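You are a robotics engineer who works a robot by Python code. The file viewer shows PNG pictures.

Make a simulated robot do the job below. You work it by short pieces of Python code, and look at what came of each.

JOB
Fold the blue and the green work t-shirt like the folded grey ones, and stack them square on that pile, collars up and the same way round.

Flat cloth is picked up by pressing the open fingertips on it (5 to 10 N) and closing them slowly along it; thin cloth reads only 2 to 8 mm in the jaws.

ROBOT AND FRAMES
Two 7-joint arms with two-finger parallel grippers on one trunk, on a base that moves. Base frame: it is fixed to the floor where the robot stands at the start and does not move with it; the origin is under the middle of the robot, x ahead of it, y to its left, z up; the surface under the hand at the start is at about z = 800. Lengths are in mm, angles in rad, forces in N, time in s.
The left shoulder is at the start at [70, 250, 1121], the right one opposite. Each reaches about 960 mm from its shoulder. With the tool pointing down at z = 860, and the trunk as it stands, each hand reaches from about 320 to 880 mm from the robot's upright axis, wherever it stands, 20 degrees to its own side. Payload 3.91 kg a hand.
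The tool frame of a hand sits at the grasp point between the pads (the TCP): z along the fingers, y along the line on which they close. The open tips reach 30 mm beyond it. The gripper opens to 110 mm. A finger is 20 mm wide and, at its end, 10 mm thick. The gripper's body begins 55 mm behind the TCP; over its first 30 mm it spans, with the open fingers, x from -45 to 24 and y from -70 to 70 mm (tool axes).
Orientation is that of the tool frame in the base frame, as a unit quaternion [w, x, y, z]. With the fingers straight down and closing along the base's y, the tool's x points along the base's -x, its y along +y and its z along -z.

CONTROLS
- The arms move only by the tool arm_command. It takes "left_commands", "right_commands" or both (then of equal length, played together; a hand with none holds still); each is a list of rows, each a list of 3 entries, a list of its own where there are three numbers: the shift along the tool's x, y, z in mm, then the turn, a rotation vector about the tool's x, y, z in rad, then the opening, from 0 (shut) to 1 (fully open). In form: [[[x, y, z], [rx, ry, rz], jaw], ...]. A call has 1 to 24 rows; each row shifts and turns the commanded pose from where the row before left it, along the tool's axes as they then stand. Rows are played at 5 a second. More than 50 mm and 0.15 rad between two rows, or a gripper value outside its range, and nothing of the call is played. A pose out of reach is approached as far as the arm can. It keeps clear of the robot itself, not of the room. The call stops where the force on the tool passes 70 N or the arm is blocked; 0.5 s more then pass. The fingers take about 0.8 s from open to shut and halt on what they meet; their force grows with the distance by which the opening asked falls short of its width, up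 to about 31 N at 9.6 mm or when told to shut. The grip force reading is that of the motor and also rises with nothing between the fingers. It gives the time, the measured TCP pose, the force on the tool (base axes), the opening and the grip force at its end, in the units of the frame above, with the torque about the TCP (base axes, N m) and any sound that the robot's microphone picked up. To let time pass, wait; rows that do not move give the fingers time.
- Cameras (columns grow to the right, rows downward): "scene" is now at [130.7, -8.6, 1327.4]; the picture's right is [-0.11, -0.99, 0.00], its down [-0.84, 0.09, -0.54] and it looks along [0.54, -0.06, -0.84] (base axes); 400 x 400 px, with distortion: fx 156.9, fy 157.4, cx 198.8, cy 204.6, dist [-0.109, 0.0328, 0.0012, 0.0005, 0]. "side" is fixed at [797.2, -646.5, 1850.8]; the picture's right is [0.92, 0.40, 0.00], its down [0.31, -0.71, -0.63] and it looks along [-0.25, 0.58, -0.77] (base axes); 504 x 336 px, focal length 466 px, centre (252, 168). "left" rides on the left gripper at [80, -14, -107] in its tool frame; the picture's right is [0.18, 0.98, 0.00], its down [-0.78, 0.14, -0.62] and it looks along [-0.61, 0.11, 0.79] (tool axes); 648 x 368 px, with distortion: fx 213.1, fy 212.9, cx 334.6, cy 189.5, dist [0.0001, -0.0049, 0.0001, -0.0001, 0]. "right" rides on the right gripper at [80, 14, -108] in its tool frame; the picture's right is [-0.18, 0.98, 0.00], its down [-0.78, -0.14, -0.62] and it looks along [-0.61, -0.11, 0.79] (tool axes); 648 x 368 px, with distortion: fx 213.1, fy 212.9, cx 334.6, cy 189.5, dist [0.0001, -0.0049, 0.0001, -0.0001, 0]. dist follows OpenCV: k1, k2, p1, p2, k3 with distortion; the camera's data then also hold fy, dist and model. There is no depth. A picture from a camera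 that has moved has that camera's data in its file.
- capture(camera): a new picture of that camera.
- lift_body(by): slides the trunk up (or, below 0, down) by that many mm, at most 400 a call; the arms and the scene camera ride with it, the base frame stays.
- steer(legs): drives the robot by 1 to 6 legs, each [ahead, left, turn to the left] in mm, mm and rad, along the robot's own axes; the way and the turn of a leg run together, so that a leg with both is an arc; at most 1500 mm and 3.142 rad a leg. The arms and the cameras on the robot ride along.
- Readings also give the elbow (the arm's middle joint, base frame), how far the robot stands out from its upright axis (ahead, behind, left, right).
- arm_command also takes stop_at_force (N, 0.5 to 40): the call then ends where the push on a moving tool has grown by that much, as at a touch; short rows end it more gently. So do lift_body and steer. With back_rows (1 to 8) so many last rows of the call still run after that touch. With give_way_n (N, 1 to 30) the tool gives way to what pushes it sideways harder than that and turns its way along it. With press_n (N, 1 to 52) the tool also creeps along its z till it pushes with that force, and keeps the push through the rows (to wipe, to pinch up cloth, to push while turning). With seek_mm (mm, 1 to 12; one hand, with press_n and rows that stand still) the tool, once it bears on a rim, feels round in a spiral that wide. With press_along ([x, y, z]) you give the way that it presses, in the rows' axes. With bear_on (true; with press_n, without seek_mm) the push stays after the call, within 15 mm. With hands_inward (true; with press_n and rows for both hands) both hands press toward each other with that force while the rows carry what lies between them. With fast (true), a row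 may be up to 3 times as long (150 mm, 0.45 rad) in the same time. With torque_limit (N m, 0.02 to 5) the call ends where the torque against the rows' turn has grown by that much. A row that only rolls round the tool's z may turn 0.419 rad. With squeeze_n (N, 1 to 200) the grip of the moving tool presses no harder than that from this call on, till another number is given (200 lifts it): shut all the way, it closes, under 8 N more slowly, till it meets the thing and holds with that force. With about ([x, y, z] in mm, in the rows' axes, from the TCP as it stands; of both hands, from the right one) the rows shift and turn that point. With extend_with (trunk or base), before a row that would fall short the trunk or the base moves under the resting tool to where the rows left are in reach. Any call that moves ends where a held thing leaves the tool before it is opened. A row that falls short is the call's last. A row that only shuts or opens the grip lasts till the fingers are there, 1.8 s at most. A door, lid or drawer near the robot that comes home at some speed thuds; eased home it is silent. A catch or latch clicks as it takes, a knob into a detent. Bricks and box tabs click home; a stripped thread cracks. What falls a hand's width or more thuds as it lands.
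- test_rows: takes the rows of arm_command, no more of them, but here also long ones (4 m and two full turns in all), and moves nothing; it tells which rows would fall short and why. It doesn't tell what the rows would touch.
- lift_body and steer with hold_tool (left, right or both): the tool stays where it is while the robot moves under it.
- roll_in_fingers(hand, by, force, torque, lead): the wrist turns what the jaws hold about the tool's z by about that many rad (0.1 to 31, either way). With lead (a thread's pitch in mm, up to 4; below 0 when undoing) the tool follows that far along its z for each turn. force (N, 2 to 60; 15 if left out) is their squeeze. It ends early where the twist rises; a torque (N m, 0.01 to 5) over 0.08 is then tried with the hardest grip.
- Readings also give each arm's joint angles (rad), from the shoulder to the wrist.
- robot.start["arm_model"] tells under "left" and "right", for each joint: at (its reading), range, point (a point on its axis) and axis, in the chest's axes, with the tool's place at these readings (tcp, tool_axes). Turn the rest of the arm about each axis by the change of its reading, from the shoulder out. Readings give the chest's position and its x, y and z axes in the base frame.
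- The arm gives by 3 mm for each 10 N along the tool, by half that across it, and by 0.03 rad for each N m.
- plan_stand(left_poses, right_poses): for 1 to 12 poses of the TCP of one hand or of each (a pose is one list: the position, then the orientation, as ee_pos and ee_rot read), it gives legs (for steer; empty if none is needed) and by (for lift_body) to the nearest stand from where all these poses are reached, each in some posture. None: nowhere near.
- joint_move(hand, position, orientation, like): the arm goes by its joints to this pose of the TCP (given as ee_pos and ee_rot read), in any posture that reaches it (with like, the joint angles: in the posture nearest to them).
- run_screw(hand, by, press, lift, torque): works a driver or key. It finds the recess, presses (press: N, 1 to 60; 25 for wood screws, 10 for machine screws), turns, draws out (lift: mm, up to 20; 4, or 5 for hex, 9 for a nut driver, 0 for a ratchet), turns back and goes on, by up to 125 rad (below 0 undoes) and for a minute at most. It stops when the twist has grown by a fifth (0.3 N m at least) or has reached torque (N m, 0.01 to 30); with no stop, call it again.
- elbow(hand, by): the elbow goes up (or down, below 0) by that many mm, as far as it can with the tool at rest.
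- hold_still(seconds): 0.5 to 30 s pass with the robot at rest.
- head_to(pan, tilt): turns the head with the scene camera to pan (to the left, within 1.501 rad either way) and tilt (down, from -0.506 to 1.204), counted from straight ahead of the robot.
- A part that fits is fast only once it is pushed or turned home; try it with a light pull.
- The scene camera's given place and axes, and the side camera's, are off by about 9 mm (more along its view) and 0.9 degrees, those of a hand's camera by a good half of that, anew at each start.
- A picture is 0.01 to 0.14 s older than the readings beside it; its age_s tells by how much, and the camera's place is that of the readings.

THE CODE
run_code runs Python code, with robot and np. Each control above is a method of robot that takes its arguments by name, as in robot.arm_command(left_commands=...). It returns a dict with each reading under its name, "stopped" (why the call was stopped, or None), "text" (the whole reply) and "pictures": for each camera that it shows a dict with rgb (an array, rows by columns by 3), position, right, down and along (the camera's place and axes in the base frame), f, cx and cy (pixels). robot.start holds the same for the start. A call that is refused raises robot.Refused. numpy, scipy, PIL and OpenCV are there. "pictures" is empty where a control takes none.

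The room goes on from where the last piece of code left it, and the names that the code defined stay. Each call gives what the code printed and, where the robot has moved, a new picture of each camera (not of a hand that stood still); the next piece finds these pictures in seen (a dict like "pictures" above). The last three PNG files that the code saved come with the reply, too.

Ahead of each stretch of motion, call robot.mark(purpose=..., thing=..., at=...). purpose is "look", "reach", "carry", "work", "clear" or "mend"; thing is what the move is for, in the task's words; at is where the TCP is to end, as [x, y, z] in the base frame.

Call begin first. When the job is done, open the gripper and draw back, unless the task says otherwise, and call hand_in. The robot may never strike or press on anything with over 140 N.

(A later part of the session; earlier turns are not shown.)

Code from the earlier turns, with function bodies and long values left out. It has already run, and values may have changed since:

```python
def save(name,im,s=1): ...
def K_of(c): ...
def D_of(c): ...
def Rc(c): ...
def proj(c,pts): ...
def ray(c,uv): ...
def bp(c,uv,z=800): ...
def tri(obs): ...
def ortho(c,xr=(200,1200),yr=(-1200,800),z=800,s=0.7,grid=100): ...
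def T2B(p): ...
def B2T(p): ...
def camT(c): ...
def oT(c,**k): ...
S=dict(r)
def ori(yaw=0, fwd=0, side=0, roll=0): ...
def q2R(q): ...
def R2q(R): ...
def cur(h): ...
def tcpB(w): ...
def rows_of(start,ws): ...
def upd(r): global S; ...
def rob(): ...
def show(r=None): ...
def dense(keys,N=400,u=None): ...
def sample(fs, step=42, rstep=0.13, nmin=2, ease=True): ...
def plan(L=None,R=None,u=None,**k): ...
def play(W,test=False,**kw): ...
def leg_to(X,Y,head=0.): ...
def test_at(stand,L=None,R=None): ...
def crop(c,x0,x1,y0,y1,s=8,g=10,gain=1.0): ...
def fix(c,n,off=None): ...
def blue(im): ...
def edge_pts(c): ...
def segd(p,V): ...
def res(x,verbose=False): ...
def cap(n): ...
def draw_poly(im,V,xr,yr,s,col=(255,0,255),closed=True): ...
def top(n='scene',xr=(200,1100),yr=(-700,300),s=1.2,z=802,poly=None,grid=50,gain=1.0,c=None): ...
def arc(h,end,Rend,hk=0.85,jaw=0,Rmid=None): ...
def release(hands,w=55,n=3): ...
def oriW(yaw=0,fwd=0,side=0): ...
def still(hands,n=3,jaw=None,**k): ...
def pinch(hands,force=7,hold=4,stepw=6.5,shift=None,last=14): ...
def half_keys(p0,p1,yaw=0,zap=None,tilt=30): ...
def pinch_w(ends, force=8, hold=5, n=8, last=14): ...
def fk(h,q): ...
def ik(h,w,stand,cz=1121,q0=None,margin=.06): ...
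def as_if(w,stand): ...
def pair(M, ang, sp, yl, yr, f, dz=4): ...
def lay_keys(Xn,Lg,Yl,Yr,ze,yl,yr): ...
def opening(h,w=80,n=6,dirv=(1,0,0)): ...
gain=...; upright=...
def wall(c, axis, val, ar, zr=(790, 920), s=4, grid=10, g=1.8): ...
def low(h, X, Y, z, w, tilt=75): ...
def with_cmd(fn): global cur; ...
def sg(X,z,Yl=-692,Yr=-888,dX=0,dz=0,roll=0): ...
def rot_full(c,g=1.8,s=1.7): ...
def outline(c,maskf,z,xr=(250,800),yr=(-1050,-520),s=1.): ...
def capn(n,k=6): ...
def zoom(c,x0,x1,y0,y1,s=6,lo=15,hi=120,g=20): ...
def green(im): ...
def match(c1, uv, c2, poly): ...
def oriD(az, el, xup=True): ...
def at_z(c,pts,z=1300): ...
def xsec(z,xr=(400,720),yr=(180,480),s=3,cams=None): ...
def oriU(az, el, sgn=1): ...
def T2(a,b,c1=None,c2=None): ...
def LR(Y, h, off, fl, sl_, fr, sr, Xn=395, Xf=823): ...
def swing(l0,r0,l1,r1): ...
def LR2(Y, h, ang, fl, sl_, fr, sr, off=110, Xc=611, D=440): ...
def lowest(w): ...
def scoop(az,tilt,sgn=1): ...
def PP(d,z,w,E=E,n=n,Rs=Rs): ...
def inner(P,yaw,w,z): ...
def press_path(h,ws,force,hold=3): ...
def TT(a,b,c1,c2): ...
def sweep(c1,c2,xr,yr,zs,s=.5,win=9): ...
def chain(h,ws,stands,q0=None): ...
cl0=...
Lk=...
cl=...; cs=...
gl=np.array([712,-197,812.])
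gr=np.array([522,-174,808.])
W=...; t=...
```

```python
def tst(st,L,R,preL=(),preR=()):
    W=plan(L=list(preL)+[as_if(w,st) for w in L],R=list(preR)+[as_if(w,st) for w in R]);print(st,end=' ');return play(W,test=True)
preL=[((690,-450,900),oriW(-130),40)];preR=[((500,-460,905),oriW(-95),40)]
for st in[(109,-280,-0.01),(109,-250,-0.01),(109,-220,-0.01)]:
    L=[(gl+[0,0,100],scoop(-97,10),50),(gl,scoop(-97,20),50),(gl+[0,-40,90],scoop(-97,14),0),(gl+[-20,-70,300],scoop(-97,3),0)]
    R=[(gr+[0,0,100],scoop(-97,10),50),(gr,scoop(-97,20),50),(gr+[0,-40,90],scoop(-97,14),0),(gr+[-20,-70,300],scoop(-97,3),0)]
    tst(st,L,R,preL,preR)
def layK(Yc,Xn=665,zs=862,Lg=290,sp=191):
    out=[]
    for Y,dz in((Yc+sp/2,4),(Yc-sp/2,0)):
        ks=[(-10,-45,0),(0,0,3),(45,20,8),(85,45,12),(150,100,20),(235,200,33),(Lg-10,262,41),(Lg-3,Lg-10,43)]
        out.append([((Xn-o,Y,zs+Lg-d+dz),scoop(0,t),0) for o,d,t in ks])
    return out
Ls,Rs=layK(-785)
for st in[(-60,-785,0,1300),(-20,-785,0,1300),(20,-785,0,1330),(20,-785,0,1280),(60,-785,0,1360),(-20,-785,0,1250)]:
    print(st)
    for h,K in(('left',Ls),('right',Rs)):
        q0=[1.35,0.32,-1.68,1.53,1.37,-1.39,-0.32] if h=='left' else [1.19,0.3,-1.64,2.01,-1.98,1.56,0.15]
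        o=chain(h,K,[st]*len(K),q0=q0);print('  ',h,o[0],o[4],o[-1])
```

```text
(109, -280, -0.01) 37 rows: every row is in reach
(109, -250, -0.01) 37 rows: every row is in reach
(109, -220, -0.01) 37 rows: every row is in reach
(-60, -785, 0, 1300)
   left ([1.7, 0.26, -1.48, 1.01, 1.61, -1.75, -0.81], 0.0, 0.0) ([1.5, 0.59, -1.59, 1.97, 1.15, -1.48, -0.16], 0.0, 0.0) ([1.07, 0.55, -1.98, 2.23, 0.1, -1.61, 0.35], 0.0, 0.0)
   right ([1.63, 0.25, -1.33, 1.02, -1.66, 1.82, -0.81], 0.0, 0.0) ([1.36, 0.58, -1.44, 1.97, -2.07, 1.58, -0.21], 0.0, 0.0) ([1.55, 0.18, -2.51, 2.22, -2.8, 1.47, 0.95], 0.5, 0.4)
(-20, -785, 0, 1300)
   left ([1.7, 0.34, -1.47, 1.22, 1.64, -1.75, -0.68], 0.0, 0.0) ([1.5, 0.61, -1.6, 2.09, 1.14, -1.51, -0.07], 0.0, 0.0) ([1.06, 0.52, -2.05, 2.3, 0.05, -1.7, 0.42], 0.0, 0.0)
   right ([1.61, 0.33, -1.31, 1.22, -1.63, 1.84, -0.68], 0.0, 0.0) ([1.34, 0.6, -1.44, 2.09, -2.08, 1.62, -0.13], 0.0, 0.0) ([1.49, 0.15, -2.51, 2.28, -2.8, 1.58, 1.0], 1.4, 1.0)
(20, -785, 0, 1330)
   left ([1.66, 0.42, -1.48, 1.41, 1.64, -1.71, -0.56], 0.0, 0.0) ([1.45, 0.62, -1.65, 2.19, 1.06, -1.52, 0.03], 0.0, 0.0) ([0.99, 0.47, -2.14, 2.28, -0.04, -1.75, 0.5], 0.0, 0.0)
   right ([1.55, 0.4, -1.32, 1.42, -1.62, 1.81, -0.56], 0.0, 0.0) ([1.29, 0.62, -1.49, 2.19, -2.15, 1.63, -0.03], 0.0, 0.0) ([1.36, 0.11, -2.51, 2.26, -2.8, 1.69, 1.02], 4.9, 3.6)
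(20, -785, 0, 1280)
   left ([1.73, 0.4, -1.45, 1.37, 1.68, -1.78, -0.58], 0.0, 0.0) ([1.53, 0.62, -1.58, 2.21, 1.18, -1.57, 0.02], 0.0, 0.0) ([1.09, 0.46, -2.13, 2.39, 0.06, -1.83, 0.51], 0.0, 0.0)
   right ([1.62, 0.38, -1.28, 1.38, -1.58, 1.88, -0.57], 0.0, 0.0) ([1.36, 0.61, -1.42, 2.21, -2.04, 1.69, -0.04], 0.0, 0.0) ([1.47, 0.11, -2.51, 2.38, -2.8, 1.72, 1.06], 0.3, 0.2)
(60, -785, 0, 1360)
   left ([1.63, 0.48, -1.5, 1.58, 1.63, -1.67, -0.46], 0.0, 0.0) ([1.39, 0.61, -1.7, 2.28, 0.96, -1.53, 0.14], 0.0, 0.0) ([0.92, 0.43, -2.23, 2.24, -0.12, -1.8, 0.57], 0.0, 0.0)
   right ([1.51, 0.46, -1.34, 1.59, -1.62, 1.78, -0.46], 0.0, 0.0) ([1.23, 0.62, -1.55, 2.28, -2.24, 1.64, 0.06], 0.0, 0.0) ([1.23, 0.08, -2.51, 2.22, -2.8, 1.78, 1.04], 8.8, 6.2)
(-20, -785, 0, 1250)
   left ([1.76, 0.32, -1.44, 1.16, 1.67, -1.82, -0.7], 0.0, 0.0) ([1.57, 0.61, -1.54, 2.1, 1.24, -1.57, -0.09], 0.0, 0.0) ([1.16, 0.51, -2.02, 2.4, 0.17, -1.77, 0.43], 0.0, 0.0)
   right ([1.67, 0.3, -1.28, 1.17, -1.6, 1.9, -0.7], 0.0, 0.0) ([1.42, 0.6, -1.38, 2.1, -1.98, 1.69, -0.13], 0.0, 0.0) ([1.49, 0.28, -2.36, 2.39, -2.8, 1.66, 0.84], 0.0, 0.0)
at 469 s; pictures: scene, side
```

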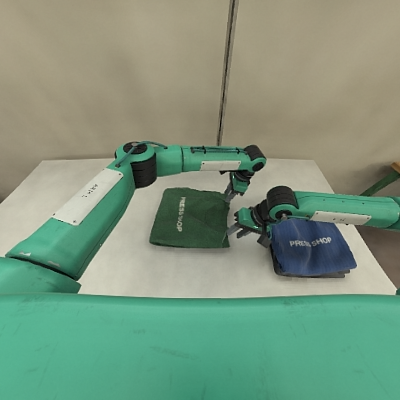

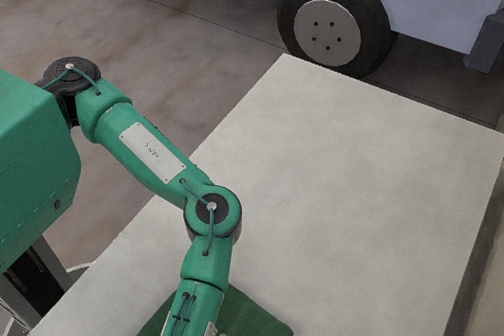

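```python
L=[(gl+[0,0,100],scoop(-97,10),50),(gl,scoop(-97,20),50),(gl+[0,-40,90],scoop(-97,14),0),(gl+[-20,-70,300],scoop(-97,3),0)]
R=[(gr+[0,0,100],scoop(-97,10),50),(gr,scoop(-97,20),50),(gr+[0,-40,90],scoop(-97,14),0),(gr+[-20,-70,300],scoop(-97,3),0)]
for st in[(109.4,-356,-0.009,1205),(109,-320,-0.01,1205),(109,-250,-0.01,1205)]:
    tst(st,L,R,preL,preR)
    print('  L',chain('left',L,[st]*4,q0=[1.35,0.08,-1.62,1.35,1.43,-1.3,-1.86]))
    print('  R',chain('right',R,[st]*4,q0=[1.17,0.56,-1.56,2.2,-1.95,1.78,1.63]))
for st in[(-60,-785,0,1230),(-100,-785,0,1260),(-60,-740,0,1260),(-60,-830,0,1260),(-40,-830,0.15,1260),(-40,-730,-0.15,1260)]:
    print(st)
    for h,K in(('left',Ls),('right',Rs)):
        q0=[1.35,0.32,-1.68,1.53,1.37,-1.39,-0.32] if h=='left' else [1.19,0.3,-1.64,2.01,-1.98,1.56,0.15]
        o=chain(h,K,[st]*len(K),q0=q0);print('  ',h,o[0],o[-1])
```

```text
(109.4, -356, -0.009, 1205) 37 rows: every row is in reach
  L [([1.41, 0.71, -1.55, 1.68, 1.56, -1.37, -2.29], 0.0, 0.0), ([1.22, 0.73, -1.54, 1.58, 1.58, -1.14, -2.47], 0.0, 0.0), ([1.38, 0.66, -1.54, 1.66, 1.57, -1.31, -2.27], 0.0, 0.0), ([1.73, 0.52, -1.47, 1.67, 1.76, -1.69, -2.08], 0.0, 0.0)]
  R [([1.24, -0.22, -1.48, 1.5, -1.86, 1.87, 1.8], 0.0, 0.0), ([1.14, -0.31, -1.65, 1.26, -1.92, 1.84, 1.72], 0.0, 0.0), ([1.23, -0.15, -1.51, 1.56, -1.85, 1.92, 1.81], 0.0, 0.0), ([1.56, -0.04, -1.24, 1.8, -1.48, 1.95, 1.97], 0.0, 0.0)]
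(109, -320, -0.01, 1205) 37 rows: every row is in reach
  L [([1.41, 0.64, -1.56, 1.67, 1.55, -1.37, -2.24], 0.0, 0.0), ([1.22, 0.67, -1.55, 1.57, 1.56, -1.13, -2.41], 0.0, 0.0), ([1.38, 0.58, -1.54, 1.64, 1.56, -1.31, -2.22], 0.0, 0.0), ([1.73, 0.44, -1.47, 1.63, 1.76, -1.69, -2.05], 0.0, 0.0)]
  R [([1.24, -0.13, -1.48, 1.61, -1.85, 1.88, 1.82], 0.0, 0.0), ([1.15, -0.22, -1.65, 1.38, -1.92, 1.85, 1.75], 0.0, 0.0), ([1.23, -0.06, -1.51, 1.67, -1.84, 1.92, 1.83], 0.0, 0.0), ([1.55, 0.05, -1.23, 1.89, -1.45, 1.95, 1.97], 0.0, 0.0)]
(109, -250, -0.01, 1205) 37 rows: every row is in reach
  L [([1.42, 0.49, -1.56, 1.61, 1.53, -1.37, -2.14], 0.0, 0.0), ([1.23, 0.53, -1.56, 1.53, 1.51, -1.13, -2.3], 0.0, 0.0), ([1.39, 0.43, -1.55, 1.57, 1.54, -1.31, -2.14], 0.0, 0.0), ([1.73, 0.28, -1.46, 1.52, 1.74, -1.68, -1.99], 0.0, 0.0)]
  R [([1.24, 0.05, -1.48, 1.8, -1.83, 1.88, 1.84], 0.0, 0.0), ([1.15, -0.04, -1.65, 1.59, -1.92, 1.86, 1.78], 0.0, 0.0), ([1.24, 0.11, -1.51, 1.84, -1.82, 1.92, 1.83], 0.0, 0.0), ([1.55, 0.23, -1.21, 2.03, -1.4, 1.95, 1.95], 0.0, 0.0)]
(-60, -785, 0, 1230)
   left ([1.79, 0.21, -1.44, 0.91, 1.64, -1.84, -0.85], 0.0, 0.0) ([1.2, 0.55, -1.93, 2.36, 0.25, -1.7, 0.34], 0.0, 0.0)
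   right ([1.72, 0.21, -1.3, 0.92, -1.63, 1.9, -0.84], 0.0, 0.0) ([1.43, 0.45, -2.17, 2.36, -2.8, 1.62, 0.58], 0.0, 0.0)
(-100, -785, 0, 1260)
   left ([1.76, 0.11, -1.47, 0.68, 1.6, -1.79, -0.99], 0.0, 0.0) ([1.16, 0.58, -1.89, 2.23, 0.22, -1.57, 0.27], 0.0, 0.0)
   right ([1.71, 0.11, -1.34, 0.69, -1.68, 1.84, -0.99], 0.0, 0.0) ([1.48, 0.42, -2.25, 2.23, -2.8, 1.47, 0.62], 0.0, 0.0)
(-60, -740, 0, 1260)
   left ([1.75, 0.14, -1.45, 0.89, 1.63, -1.8, -0.8], 0.0, 0.0) ([1.2, 0.4, -1.98, 2.25, 0.26, -1.7, 0.43], 0.0, 0.0)
   right ([1.68, 0.32, -1.31, 1.02, -1.64, 1.87, -0.86], 0.0, 0.0) ([1.64, 0.33, -2.51, 2.35, -2.8, 1.45, 0.88], 2.5, 2.0)
(-60, -830, 0, 1260)
   left ([1.75, 0.32, -1.46, 1.01, 1.63, -1.81, -0.86], 0.0, 0.0) ([1.09, 0.72, -1.91, 2.36, 0.11, -1.59, 0.26], 0.0, 0.0)
   right ([1.69, 0.13, -1.31, 0.9, -1.65, 1.86, -0.8], 0.0, 0.0) ([1.34, 0.32, -2.14, 2.24, -2.8, 1.65, 0.6], 0.0, 0.0)
(-40, -830, 0.15, 1260)
   left ([1.75, 0.12, -1.45, 0.9, 1.63, -1.8, -0.92], 0.0, 0.0) ([1.12, 0.58, -1.93, 2.32, 0.13, -1.56, 0.21], 0.0, 0.0)
   right ([1.66, 0.42, -1.29, 1.22, -1.61, 1.9, -0.62], 0.0, 0.0) ([1.36, 0.38, -2.24, 2.35, -2.8, 1.76, 0.79], 0.0, 0.0)
(-40, -730, -0.15, 1260)
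   left ([1.75, 0.41, -1.45, 1.2, 1.66, -1.81, -0.61], 0.0, 0.0) ([1.17, 0.46, -2.03, 2.34, 0.24, -1.84, 0.57], 0.0, 0.0)
   right ([1.69, 0.13, -1.31, 0.92, -1.64, 1.86, -0.93], 0.0, 0.0) ([1.67, 0.19, -2.51, 2.32, -2.8, 1.39, 0.87], 2.0, 1.6)
at 469 s; pictures: scene, side
```

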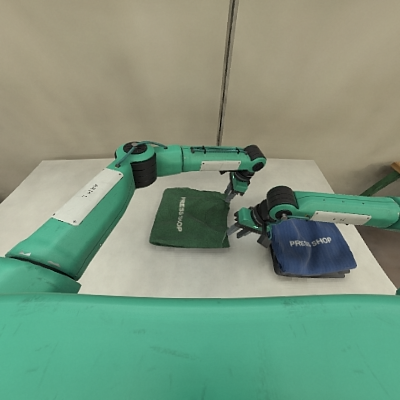

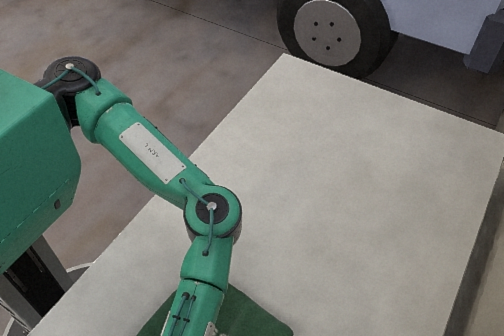

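```python
Lk=[((698,-345,900),oriW(-138,0,0),44),(gl+[0,8,48],scoop(-97,19),50)]
Rk=[((503,-335,905),oriW(-95,0,3),42),(gr+[0,8,48],scoop(-97,19),50)]
W=plan(L=Lk,R=Rk)
t=play(W,test=True)
if 'short' not in t['text']:
    robot.mark(purpose='reach',thing='fold end of the green t-shirt',at=tcpB(Rk[-1]))
    r=play(W);show(r)
    cl=capn('left',3);cr=capn('right',3)
    print(S['left_joint angles'],S['right_joint angles'])
    save('a.png',np.hstack([top(c=cl,xr=(560,800),yr=(-300,-100),s=3,z=815,gain=1.7,grid=20),top(c=cr,xr=(420,660),yr=(-300,-100),s=3,z=812,gain=1.7,grid=20)]),1)
```

```text
27 rows: every row is in reach
left tip [ 711.9 -189.   860. ] z-axis [-0.04 -0.32 -0.95] w 48.6 gf 0.2 F [1.0, -0.7, 0.5]
right tip [ 521.7 -166.3  855.1] z-axis [-0.04 -0.33 -0.94] w 50.8 gf 0.0 F [0.1, -0.2, 0.0]
t 476.5 stopped None robot [ 1.09444e+02 -3.56030e+02 -9.00000e-03] chest z 1204.0
[1.314, 0.764, -1.552, 1.656, 1.614, -1.201, -2.421] [1.325, -0.314, -1.707, 1.333, -1.717, 1.785, 1.799]
at 477 s; pictures: scene, right, left, side, a.png
```

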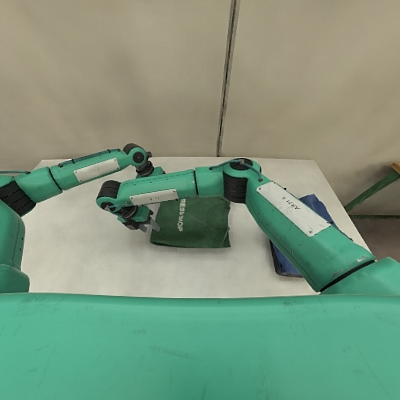

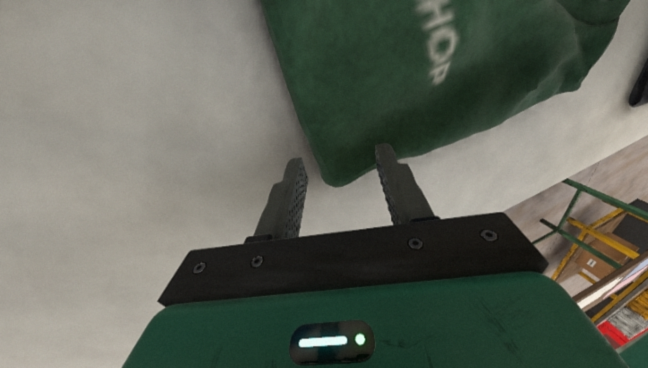

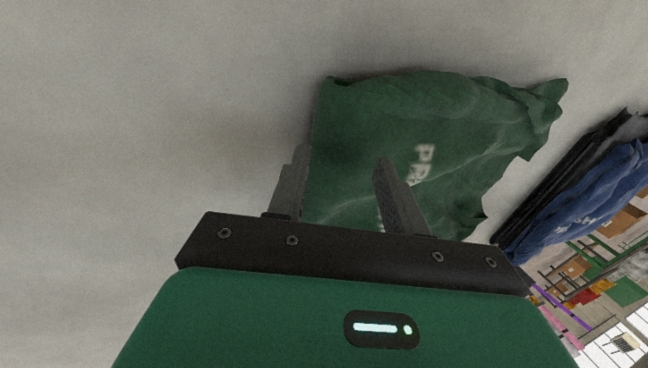

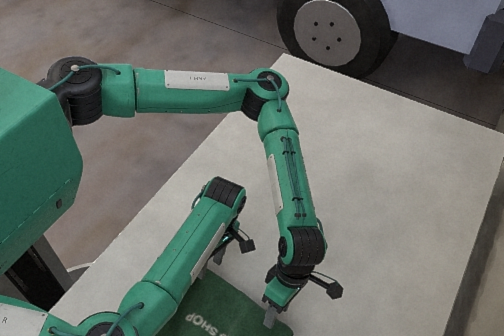

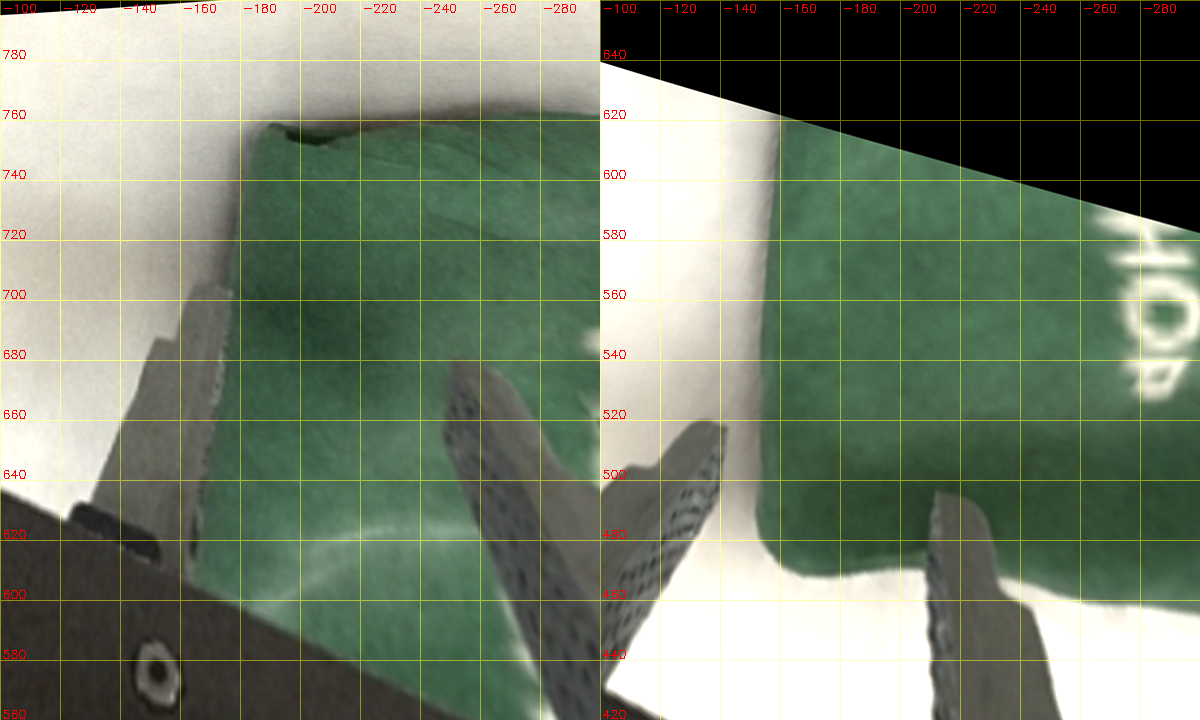

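```python
gl=np.array([710,-195.,819.]);gr=np.array([520,-171.,814.5])
Ro=scoop(-97,20)
W=plan(L=[(gl+[0,3,18],Ro,50),(gl,Ro,50)],R=[(gr+[0,3,18],Ro,50),(gr,Ro,50)],step=15)
t=play(W,test=True)
if 'short' not in t['text']:
    r=play(W);show(r)
    sh=-18*Ro[:,1]*np.array([-1,-1,1]);print(sh)
    r=pinch(['left','right'],force=5,hold=4,stepw=6,shift={'left':sh,'right':sh});show(r)
    cl=capn('left',2);cr=capn('right',2)
    save('a.png',np.vstack([zoom(cl,200,480,40,230,s=3,lo=10,hi=120),zoom(cr,200,480,40,230,s=3,lo=10,hi=120)]),1)
```

```text
4 rows: every row is in reach
left tip [ 710.  -195.9  820.2] z-axis [-0.04 -0.34 -0.94] w 48.6 gf 0.0 F [1.0, -0.6, 0.6]
right tip [ 520.7 -170.6  815.7] z-axis [-0.04 -0.34 -0.94] w 50.8 gf 0.1 F [0.4, 0.0, -0.1]
t 478.3 stopped None robot [ 1.09444e+02 -3.56030e+02 -9.00000e-03] chest z 1205.3
[ -2.06135501 -16.7883893   -6.15636258]
left tip [ 707.4 -214.5  815.4] z-axis [-0.04 -0.35 -0.94] w 8.3 gf 26.3 F [0.3, -2.0, 7.1]
right tip [ 518.1 -189.4  809.5] z-axis [-0.04 -0.34 -0.94] w 8.0 gf 25.2 F [0.5, -1.6, 7.4]
t 481.6 stopped None robot [ 1.09444e+02 -3.56030e+02 -9.00000e-03] chest z 1205.3
at 482 s; pictures: scene, right, left, side, a.png
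```

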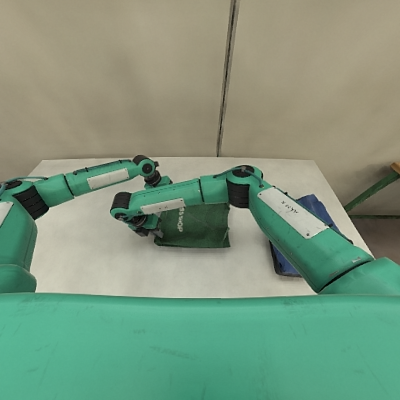

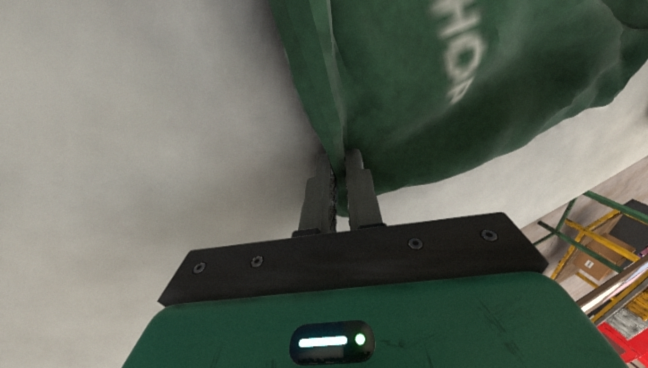

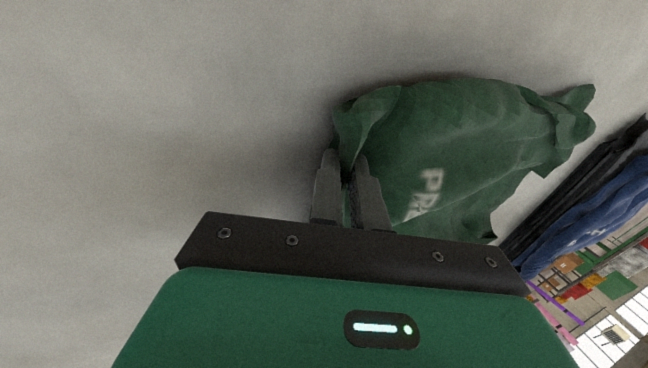

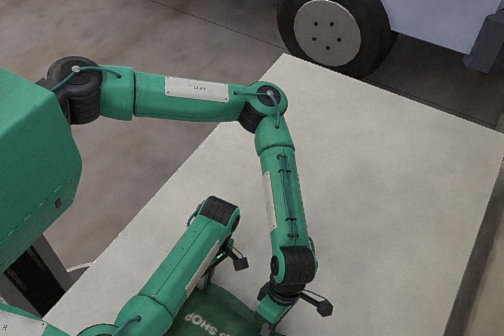

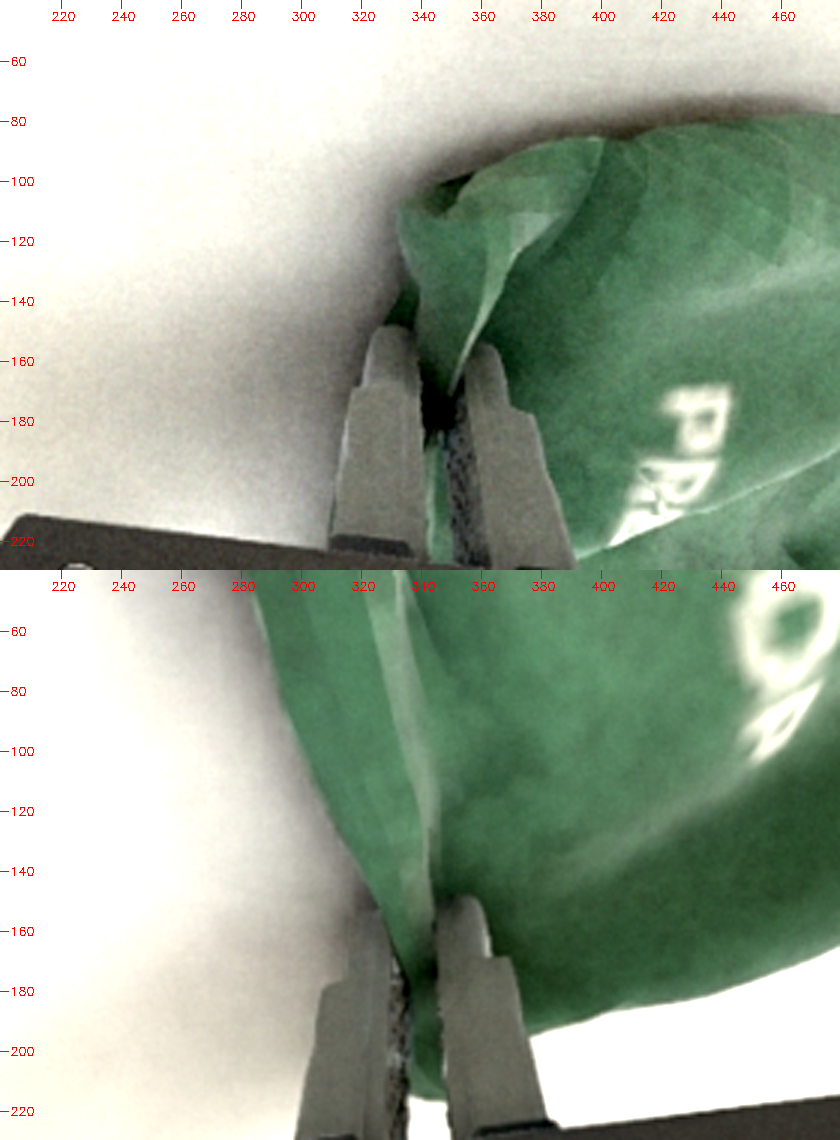

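```python
pl=cur('left')[0];pr=cur('right')[0]
def both(d,t,az=-97): return (pl+d,scoop(az,t),0),(pr+d,scoop(az,t),0)
ks=[both(np.array([0,-2,14.]),20),both(np.array([-4,-30,60.]),18),both(np.array([-10,-75,130.]),14)]
W=plan(L=[k[0] for k in ks],R=[k[1] for k in ks],step=22)
t=play(W,test=True)
if 'short' not in t['text']:
    robot.mark(purpose='carry',thing='green t-shirt',at=tcpB(((375,-880,875),scoop(0,40),0)))
    r=play(W);show(r)
    cl=capn('left',2);cr=capn('right',2);cs=capn('scene',2)
    save('a.png',np.vstack([zoom(cl,160,600,0,260,s=2,lo=10,hi=120),zoom(cr,160,600,0,260,s=2,lo=10,hi=120)]),1)
    save('b.png',zoom(cs,120,260,140,270,s=7,lo=10,hi=150),1)
```

```text
9 rows: every row is in reach
left tip [ 698.4 -289.4  941.5] z-axis [-0.03 -0.24 -0.97] w 7.3 gf 23.1 F [0.6, -0.4, -0.1]
right tip [ 508.4 -265.   935.7] z-axis [-0.03 -0.23 -0.97] w 7.5 gf 22.9 F [0.6, -0.1, -0.3]
t 484.6 stopped None robot [ 1.09444e+02 -3.56030e+02 -9.00000e-03] chest z 1208.0
at 485 s; pictures: scene, right, left, side, a.png, b.png
```

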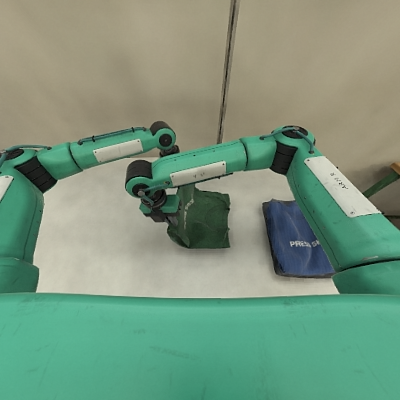

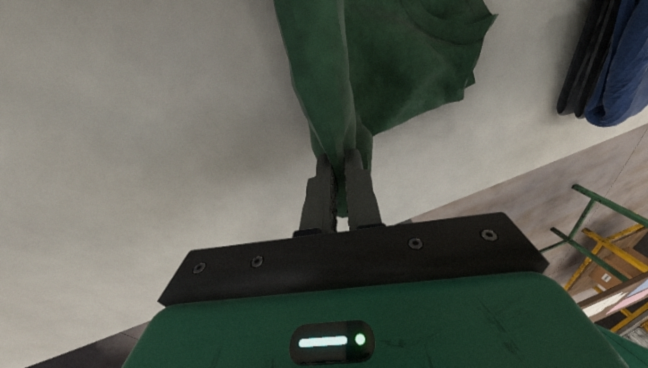

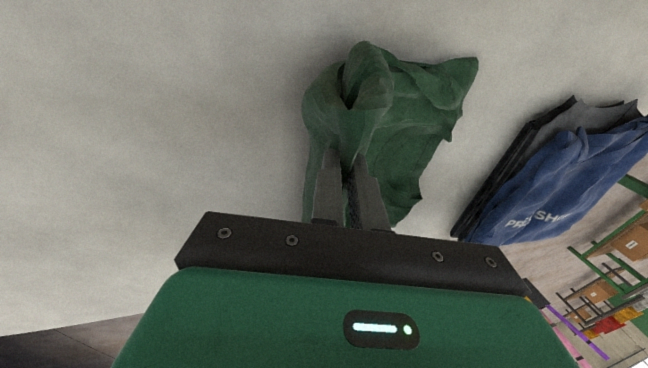

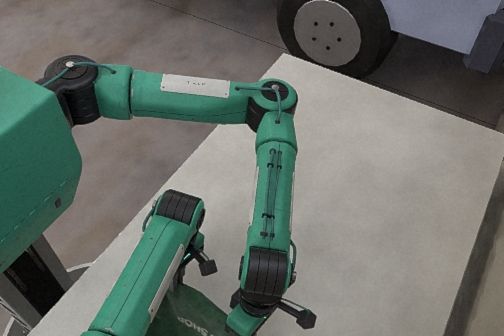

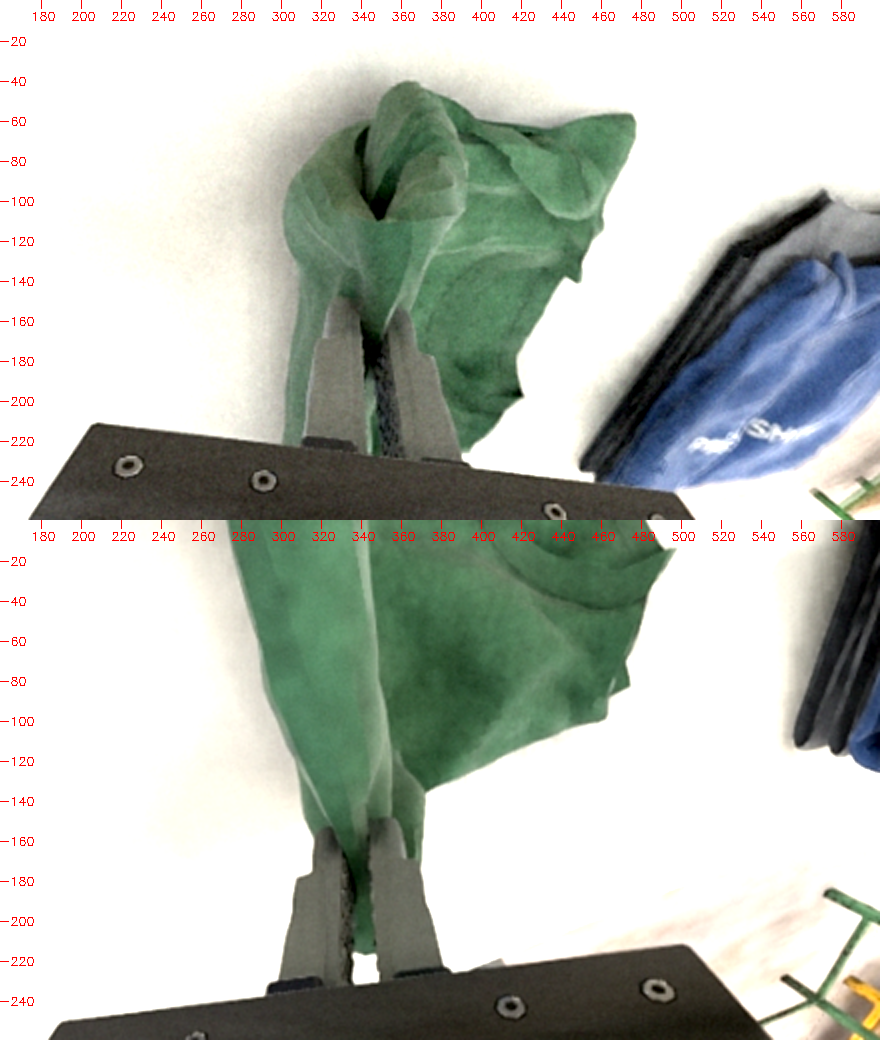

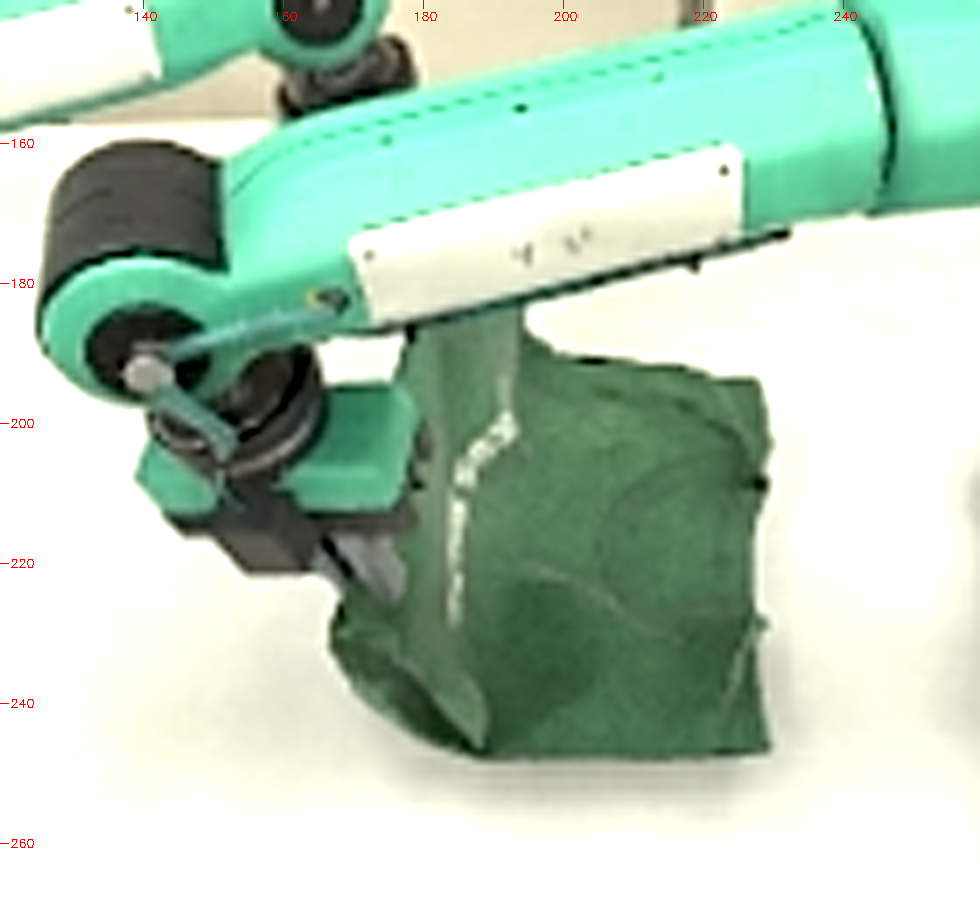

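```python
sp=np.linalg.norm((pl-pr)[:2]);print(sp)
k1=both(np.array([-18,-130,215.]),8);k2=both(np.array([-28,-160,305.]),2)
m=np.array([560,-365,1160.])
lE=(m+[0,sp/2,3],scoop(0,0),0);rE=(m+[0,-sp/2,-3],scoop(0,0),0)
W1=plan(L=[k1[0],k2[0]],R=[k1[1],k2[1]],step=26)
fl,fr=swing(k2[0],k2[1],lE,rE)
W2=plan(L=fl,R=fr,step=14)
W={h:list(W1[h])+list(W2[h]) for h in W1}
print(len(W1['left']),len(W2['left']))
t=play(W,test=True)
```

```text
190.93954094818378
9 15
24 rows: every row is in reach
at 485 s; pictures: scene, side
```

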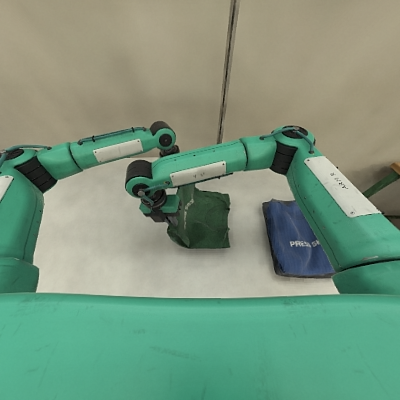

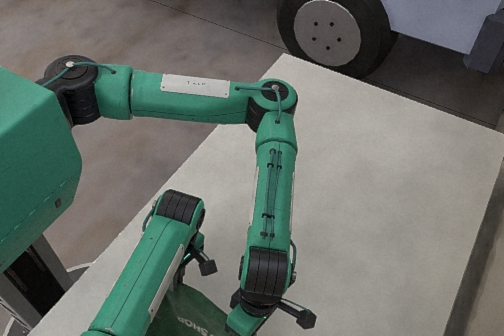

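```python
k1=both(np.array([-16,-130,220.]),8);k2=both(np.array([-18,-160,322.]),2)
m=np.array([700,-365,1165.])
lE=(m+[0,sp/2,3],scoop(0,0),0);rE=(m+[0,-sp/2,-3],scoop(0,0),0)
W1=plan(L=[k1[0],k2[0]],R=[k1[1],k2[1]],step=26)
fl,fr=swing(k2[0],k2[1],lE,rE)
W2=plan(L=fl,R=fr,step=15)
W={h:list(W1[h])+list(W2[h]) for h in W1}
t=play(W,test=True)
if 'short' not in t['text']:
    r=play(W);show(r)
    cs=capn('scene',3);cl=capn('left',2);cr=capn('right',2)
    print(S['left_joint angles'],S['right_joint angles'])
    save('a.png',wall(cs,'X',690,(-180,-550),zr=(800,1220),s=2,grid=20,g=1.6),1)
    save('b.png',np.vstack([gain(cl['rgb'],1.5),gain(cr['rgb'],1.5)]),1.5)
```

```text
28 rows: every row is in reach
left tip [ 699.6 -269.7 1167.9] z-axis [-0.    0.01 -1.  ] w 7.0 gf 22.2 F [0.8, -1.2, -0.6]
right tip [ 700.2 -461.3 1161.6] z-axis [-0.  0. -1.] w 7.0 gf 21.7 F [0.2, 1.0, -0.8]
t 492.4 stopped None robot [ 1.09444e+02 -3.56030e+02 -9.00000e-03] chest z 1205.5
[1.92, 0.466, -1.573, 1.59, 1.881, -1.719, -0.417] [1.833, 0.501, -1.468, 1.609, -1.328, 1.784, -0.428]
at 493 s; pictures: scene, right, left, side, a.png, b.png
```

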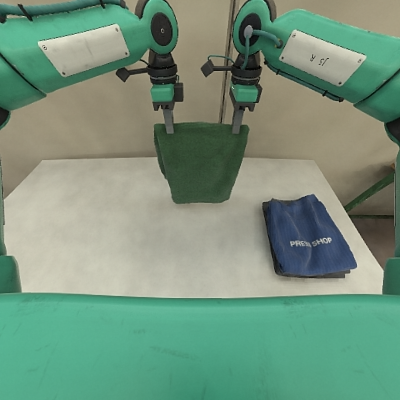

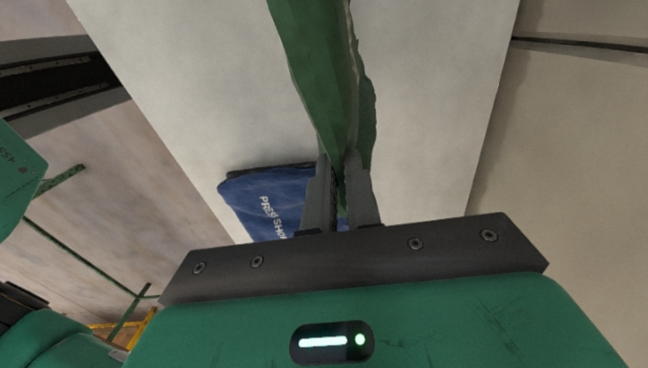

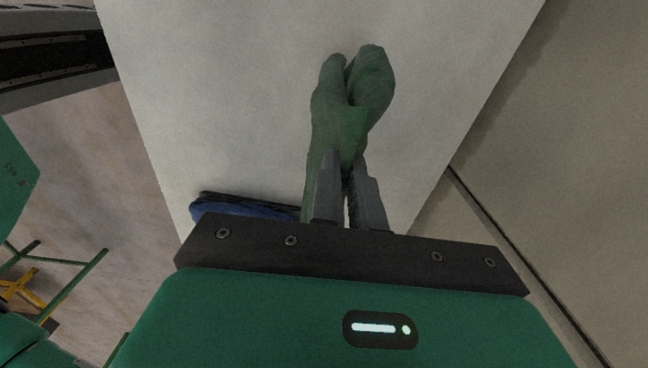

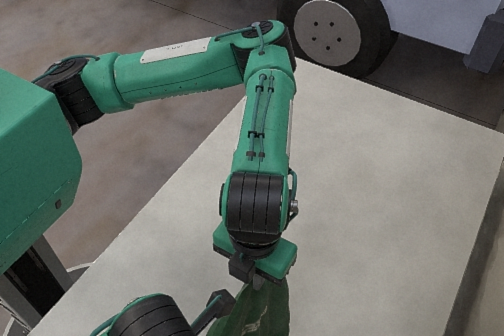

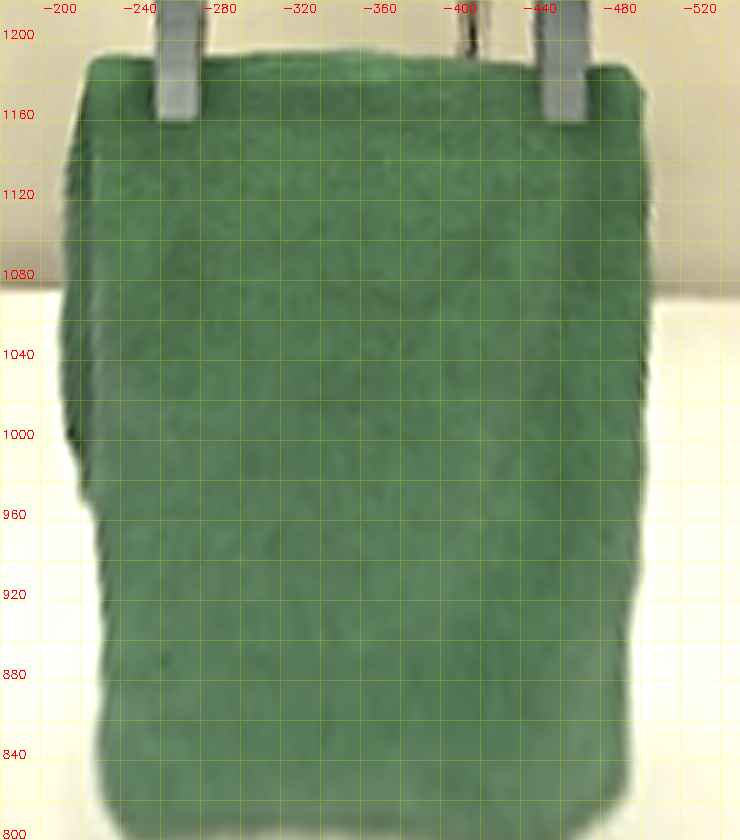

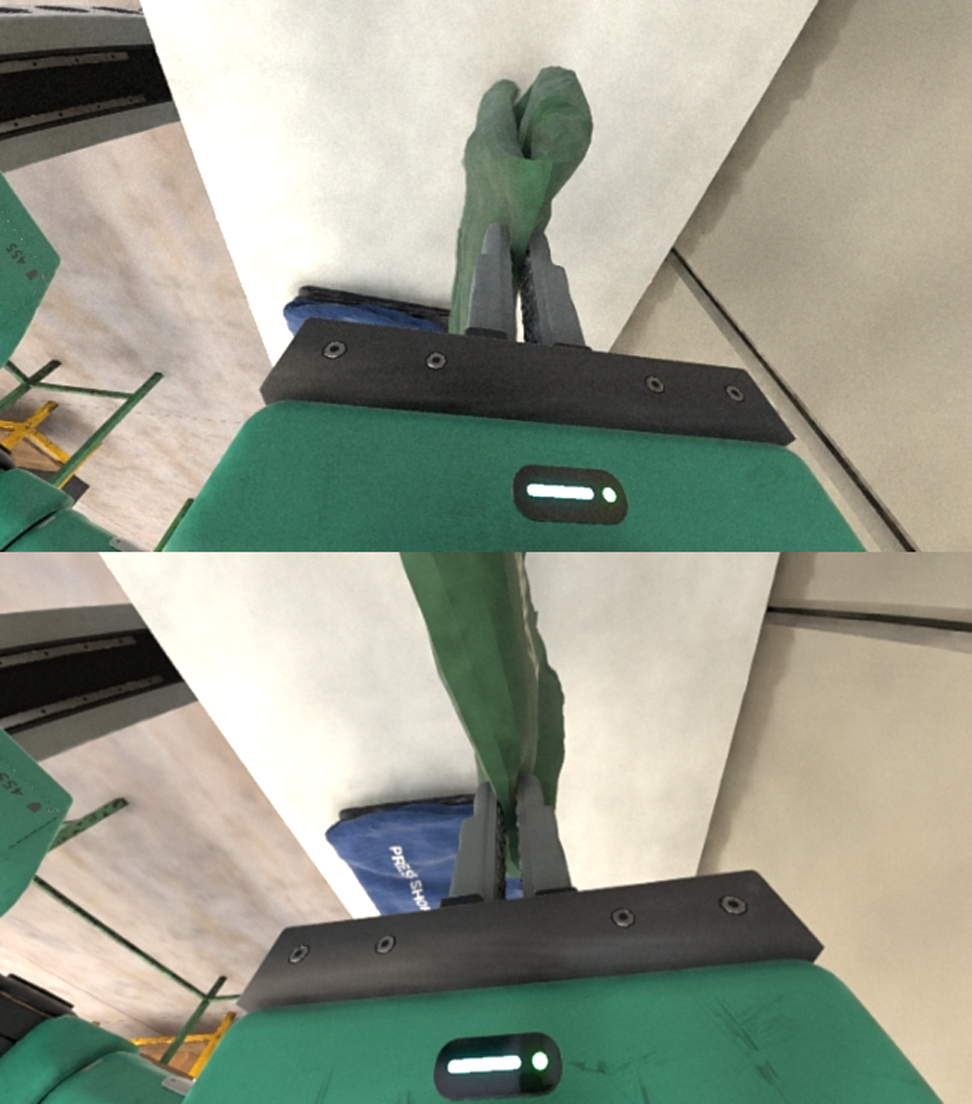

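```python
cl=capn('left',4);cr=capn('right',4);cd=capn('side',3)
save('a.png',np.hstack([zoom(cl,290,410,30,190,s=6,lo=10,hi=130),zoom(cr,280,400,0,160,s=6,lo=10,hi=130)]),1)
save('b.png',zoom(cs,145,260,115,215,s=9,lo=10,hi=150),1)
save('c.png',zoom(cd,200,330,250,336,s=8,lo=10,hi=150),1)
print(camT(cs)['position'],camT(cl)['position'],camT(cr)['position'])
```

```text
[ 254.82030849 -355.9951613  1413.36264894] [ 676.50740009 -193.58153776 1303.31515606] [ 711.07884368 -382.34293157 1294.4372857 ]
at 494 s; pictures: a.png, b.png, c.png
```

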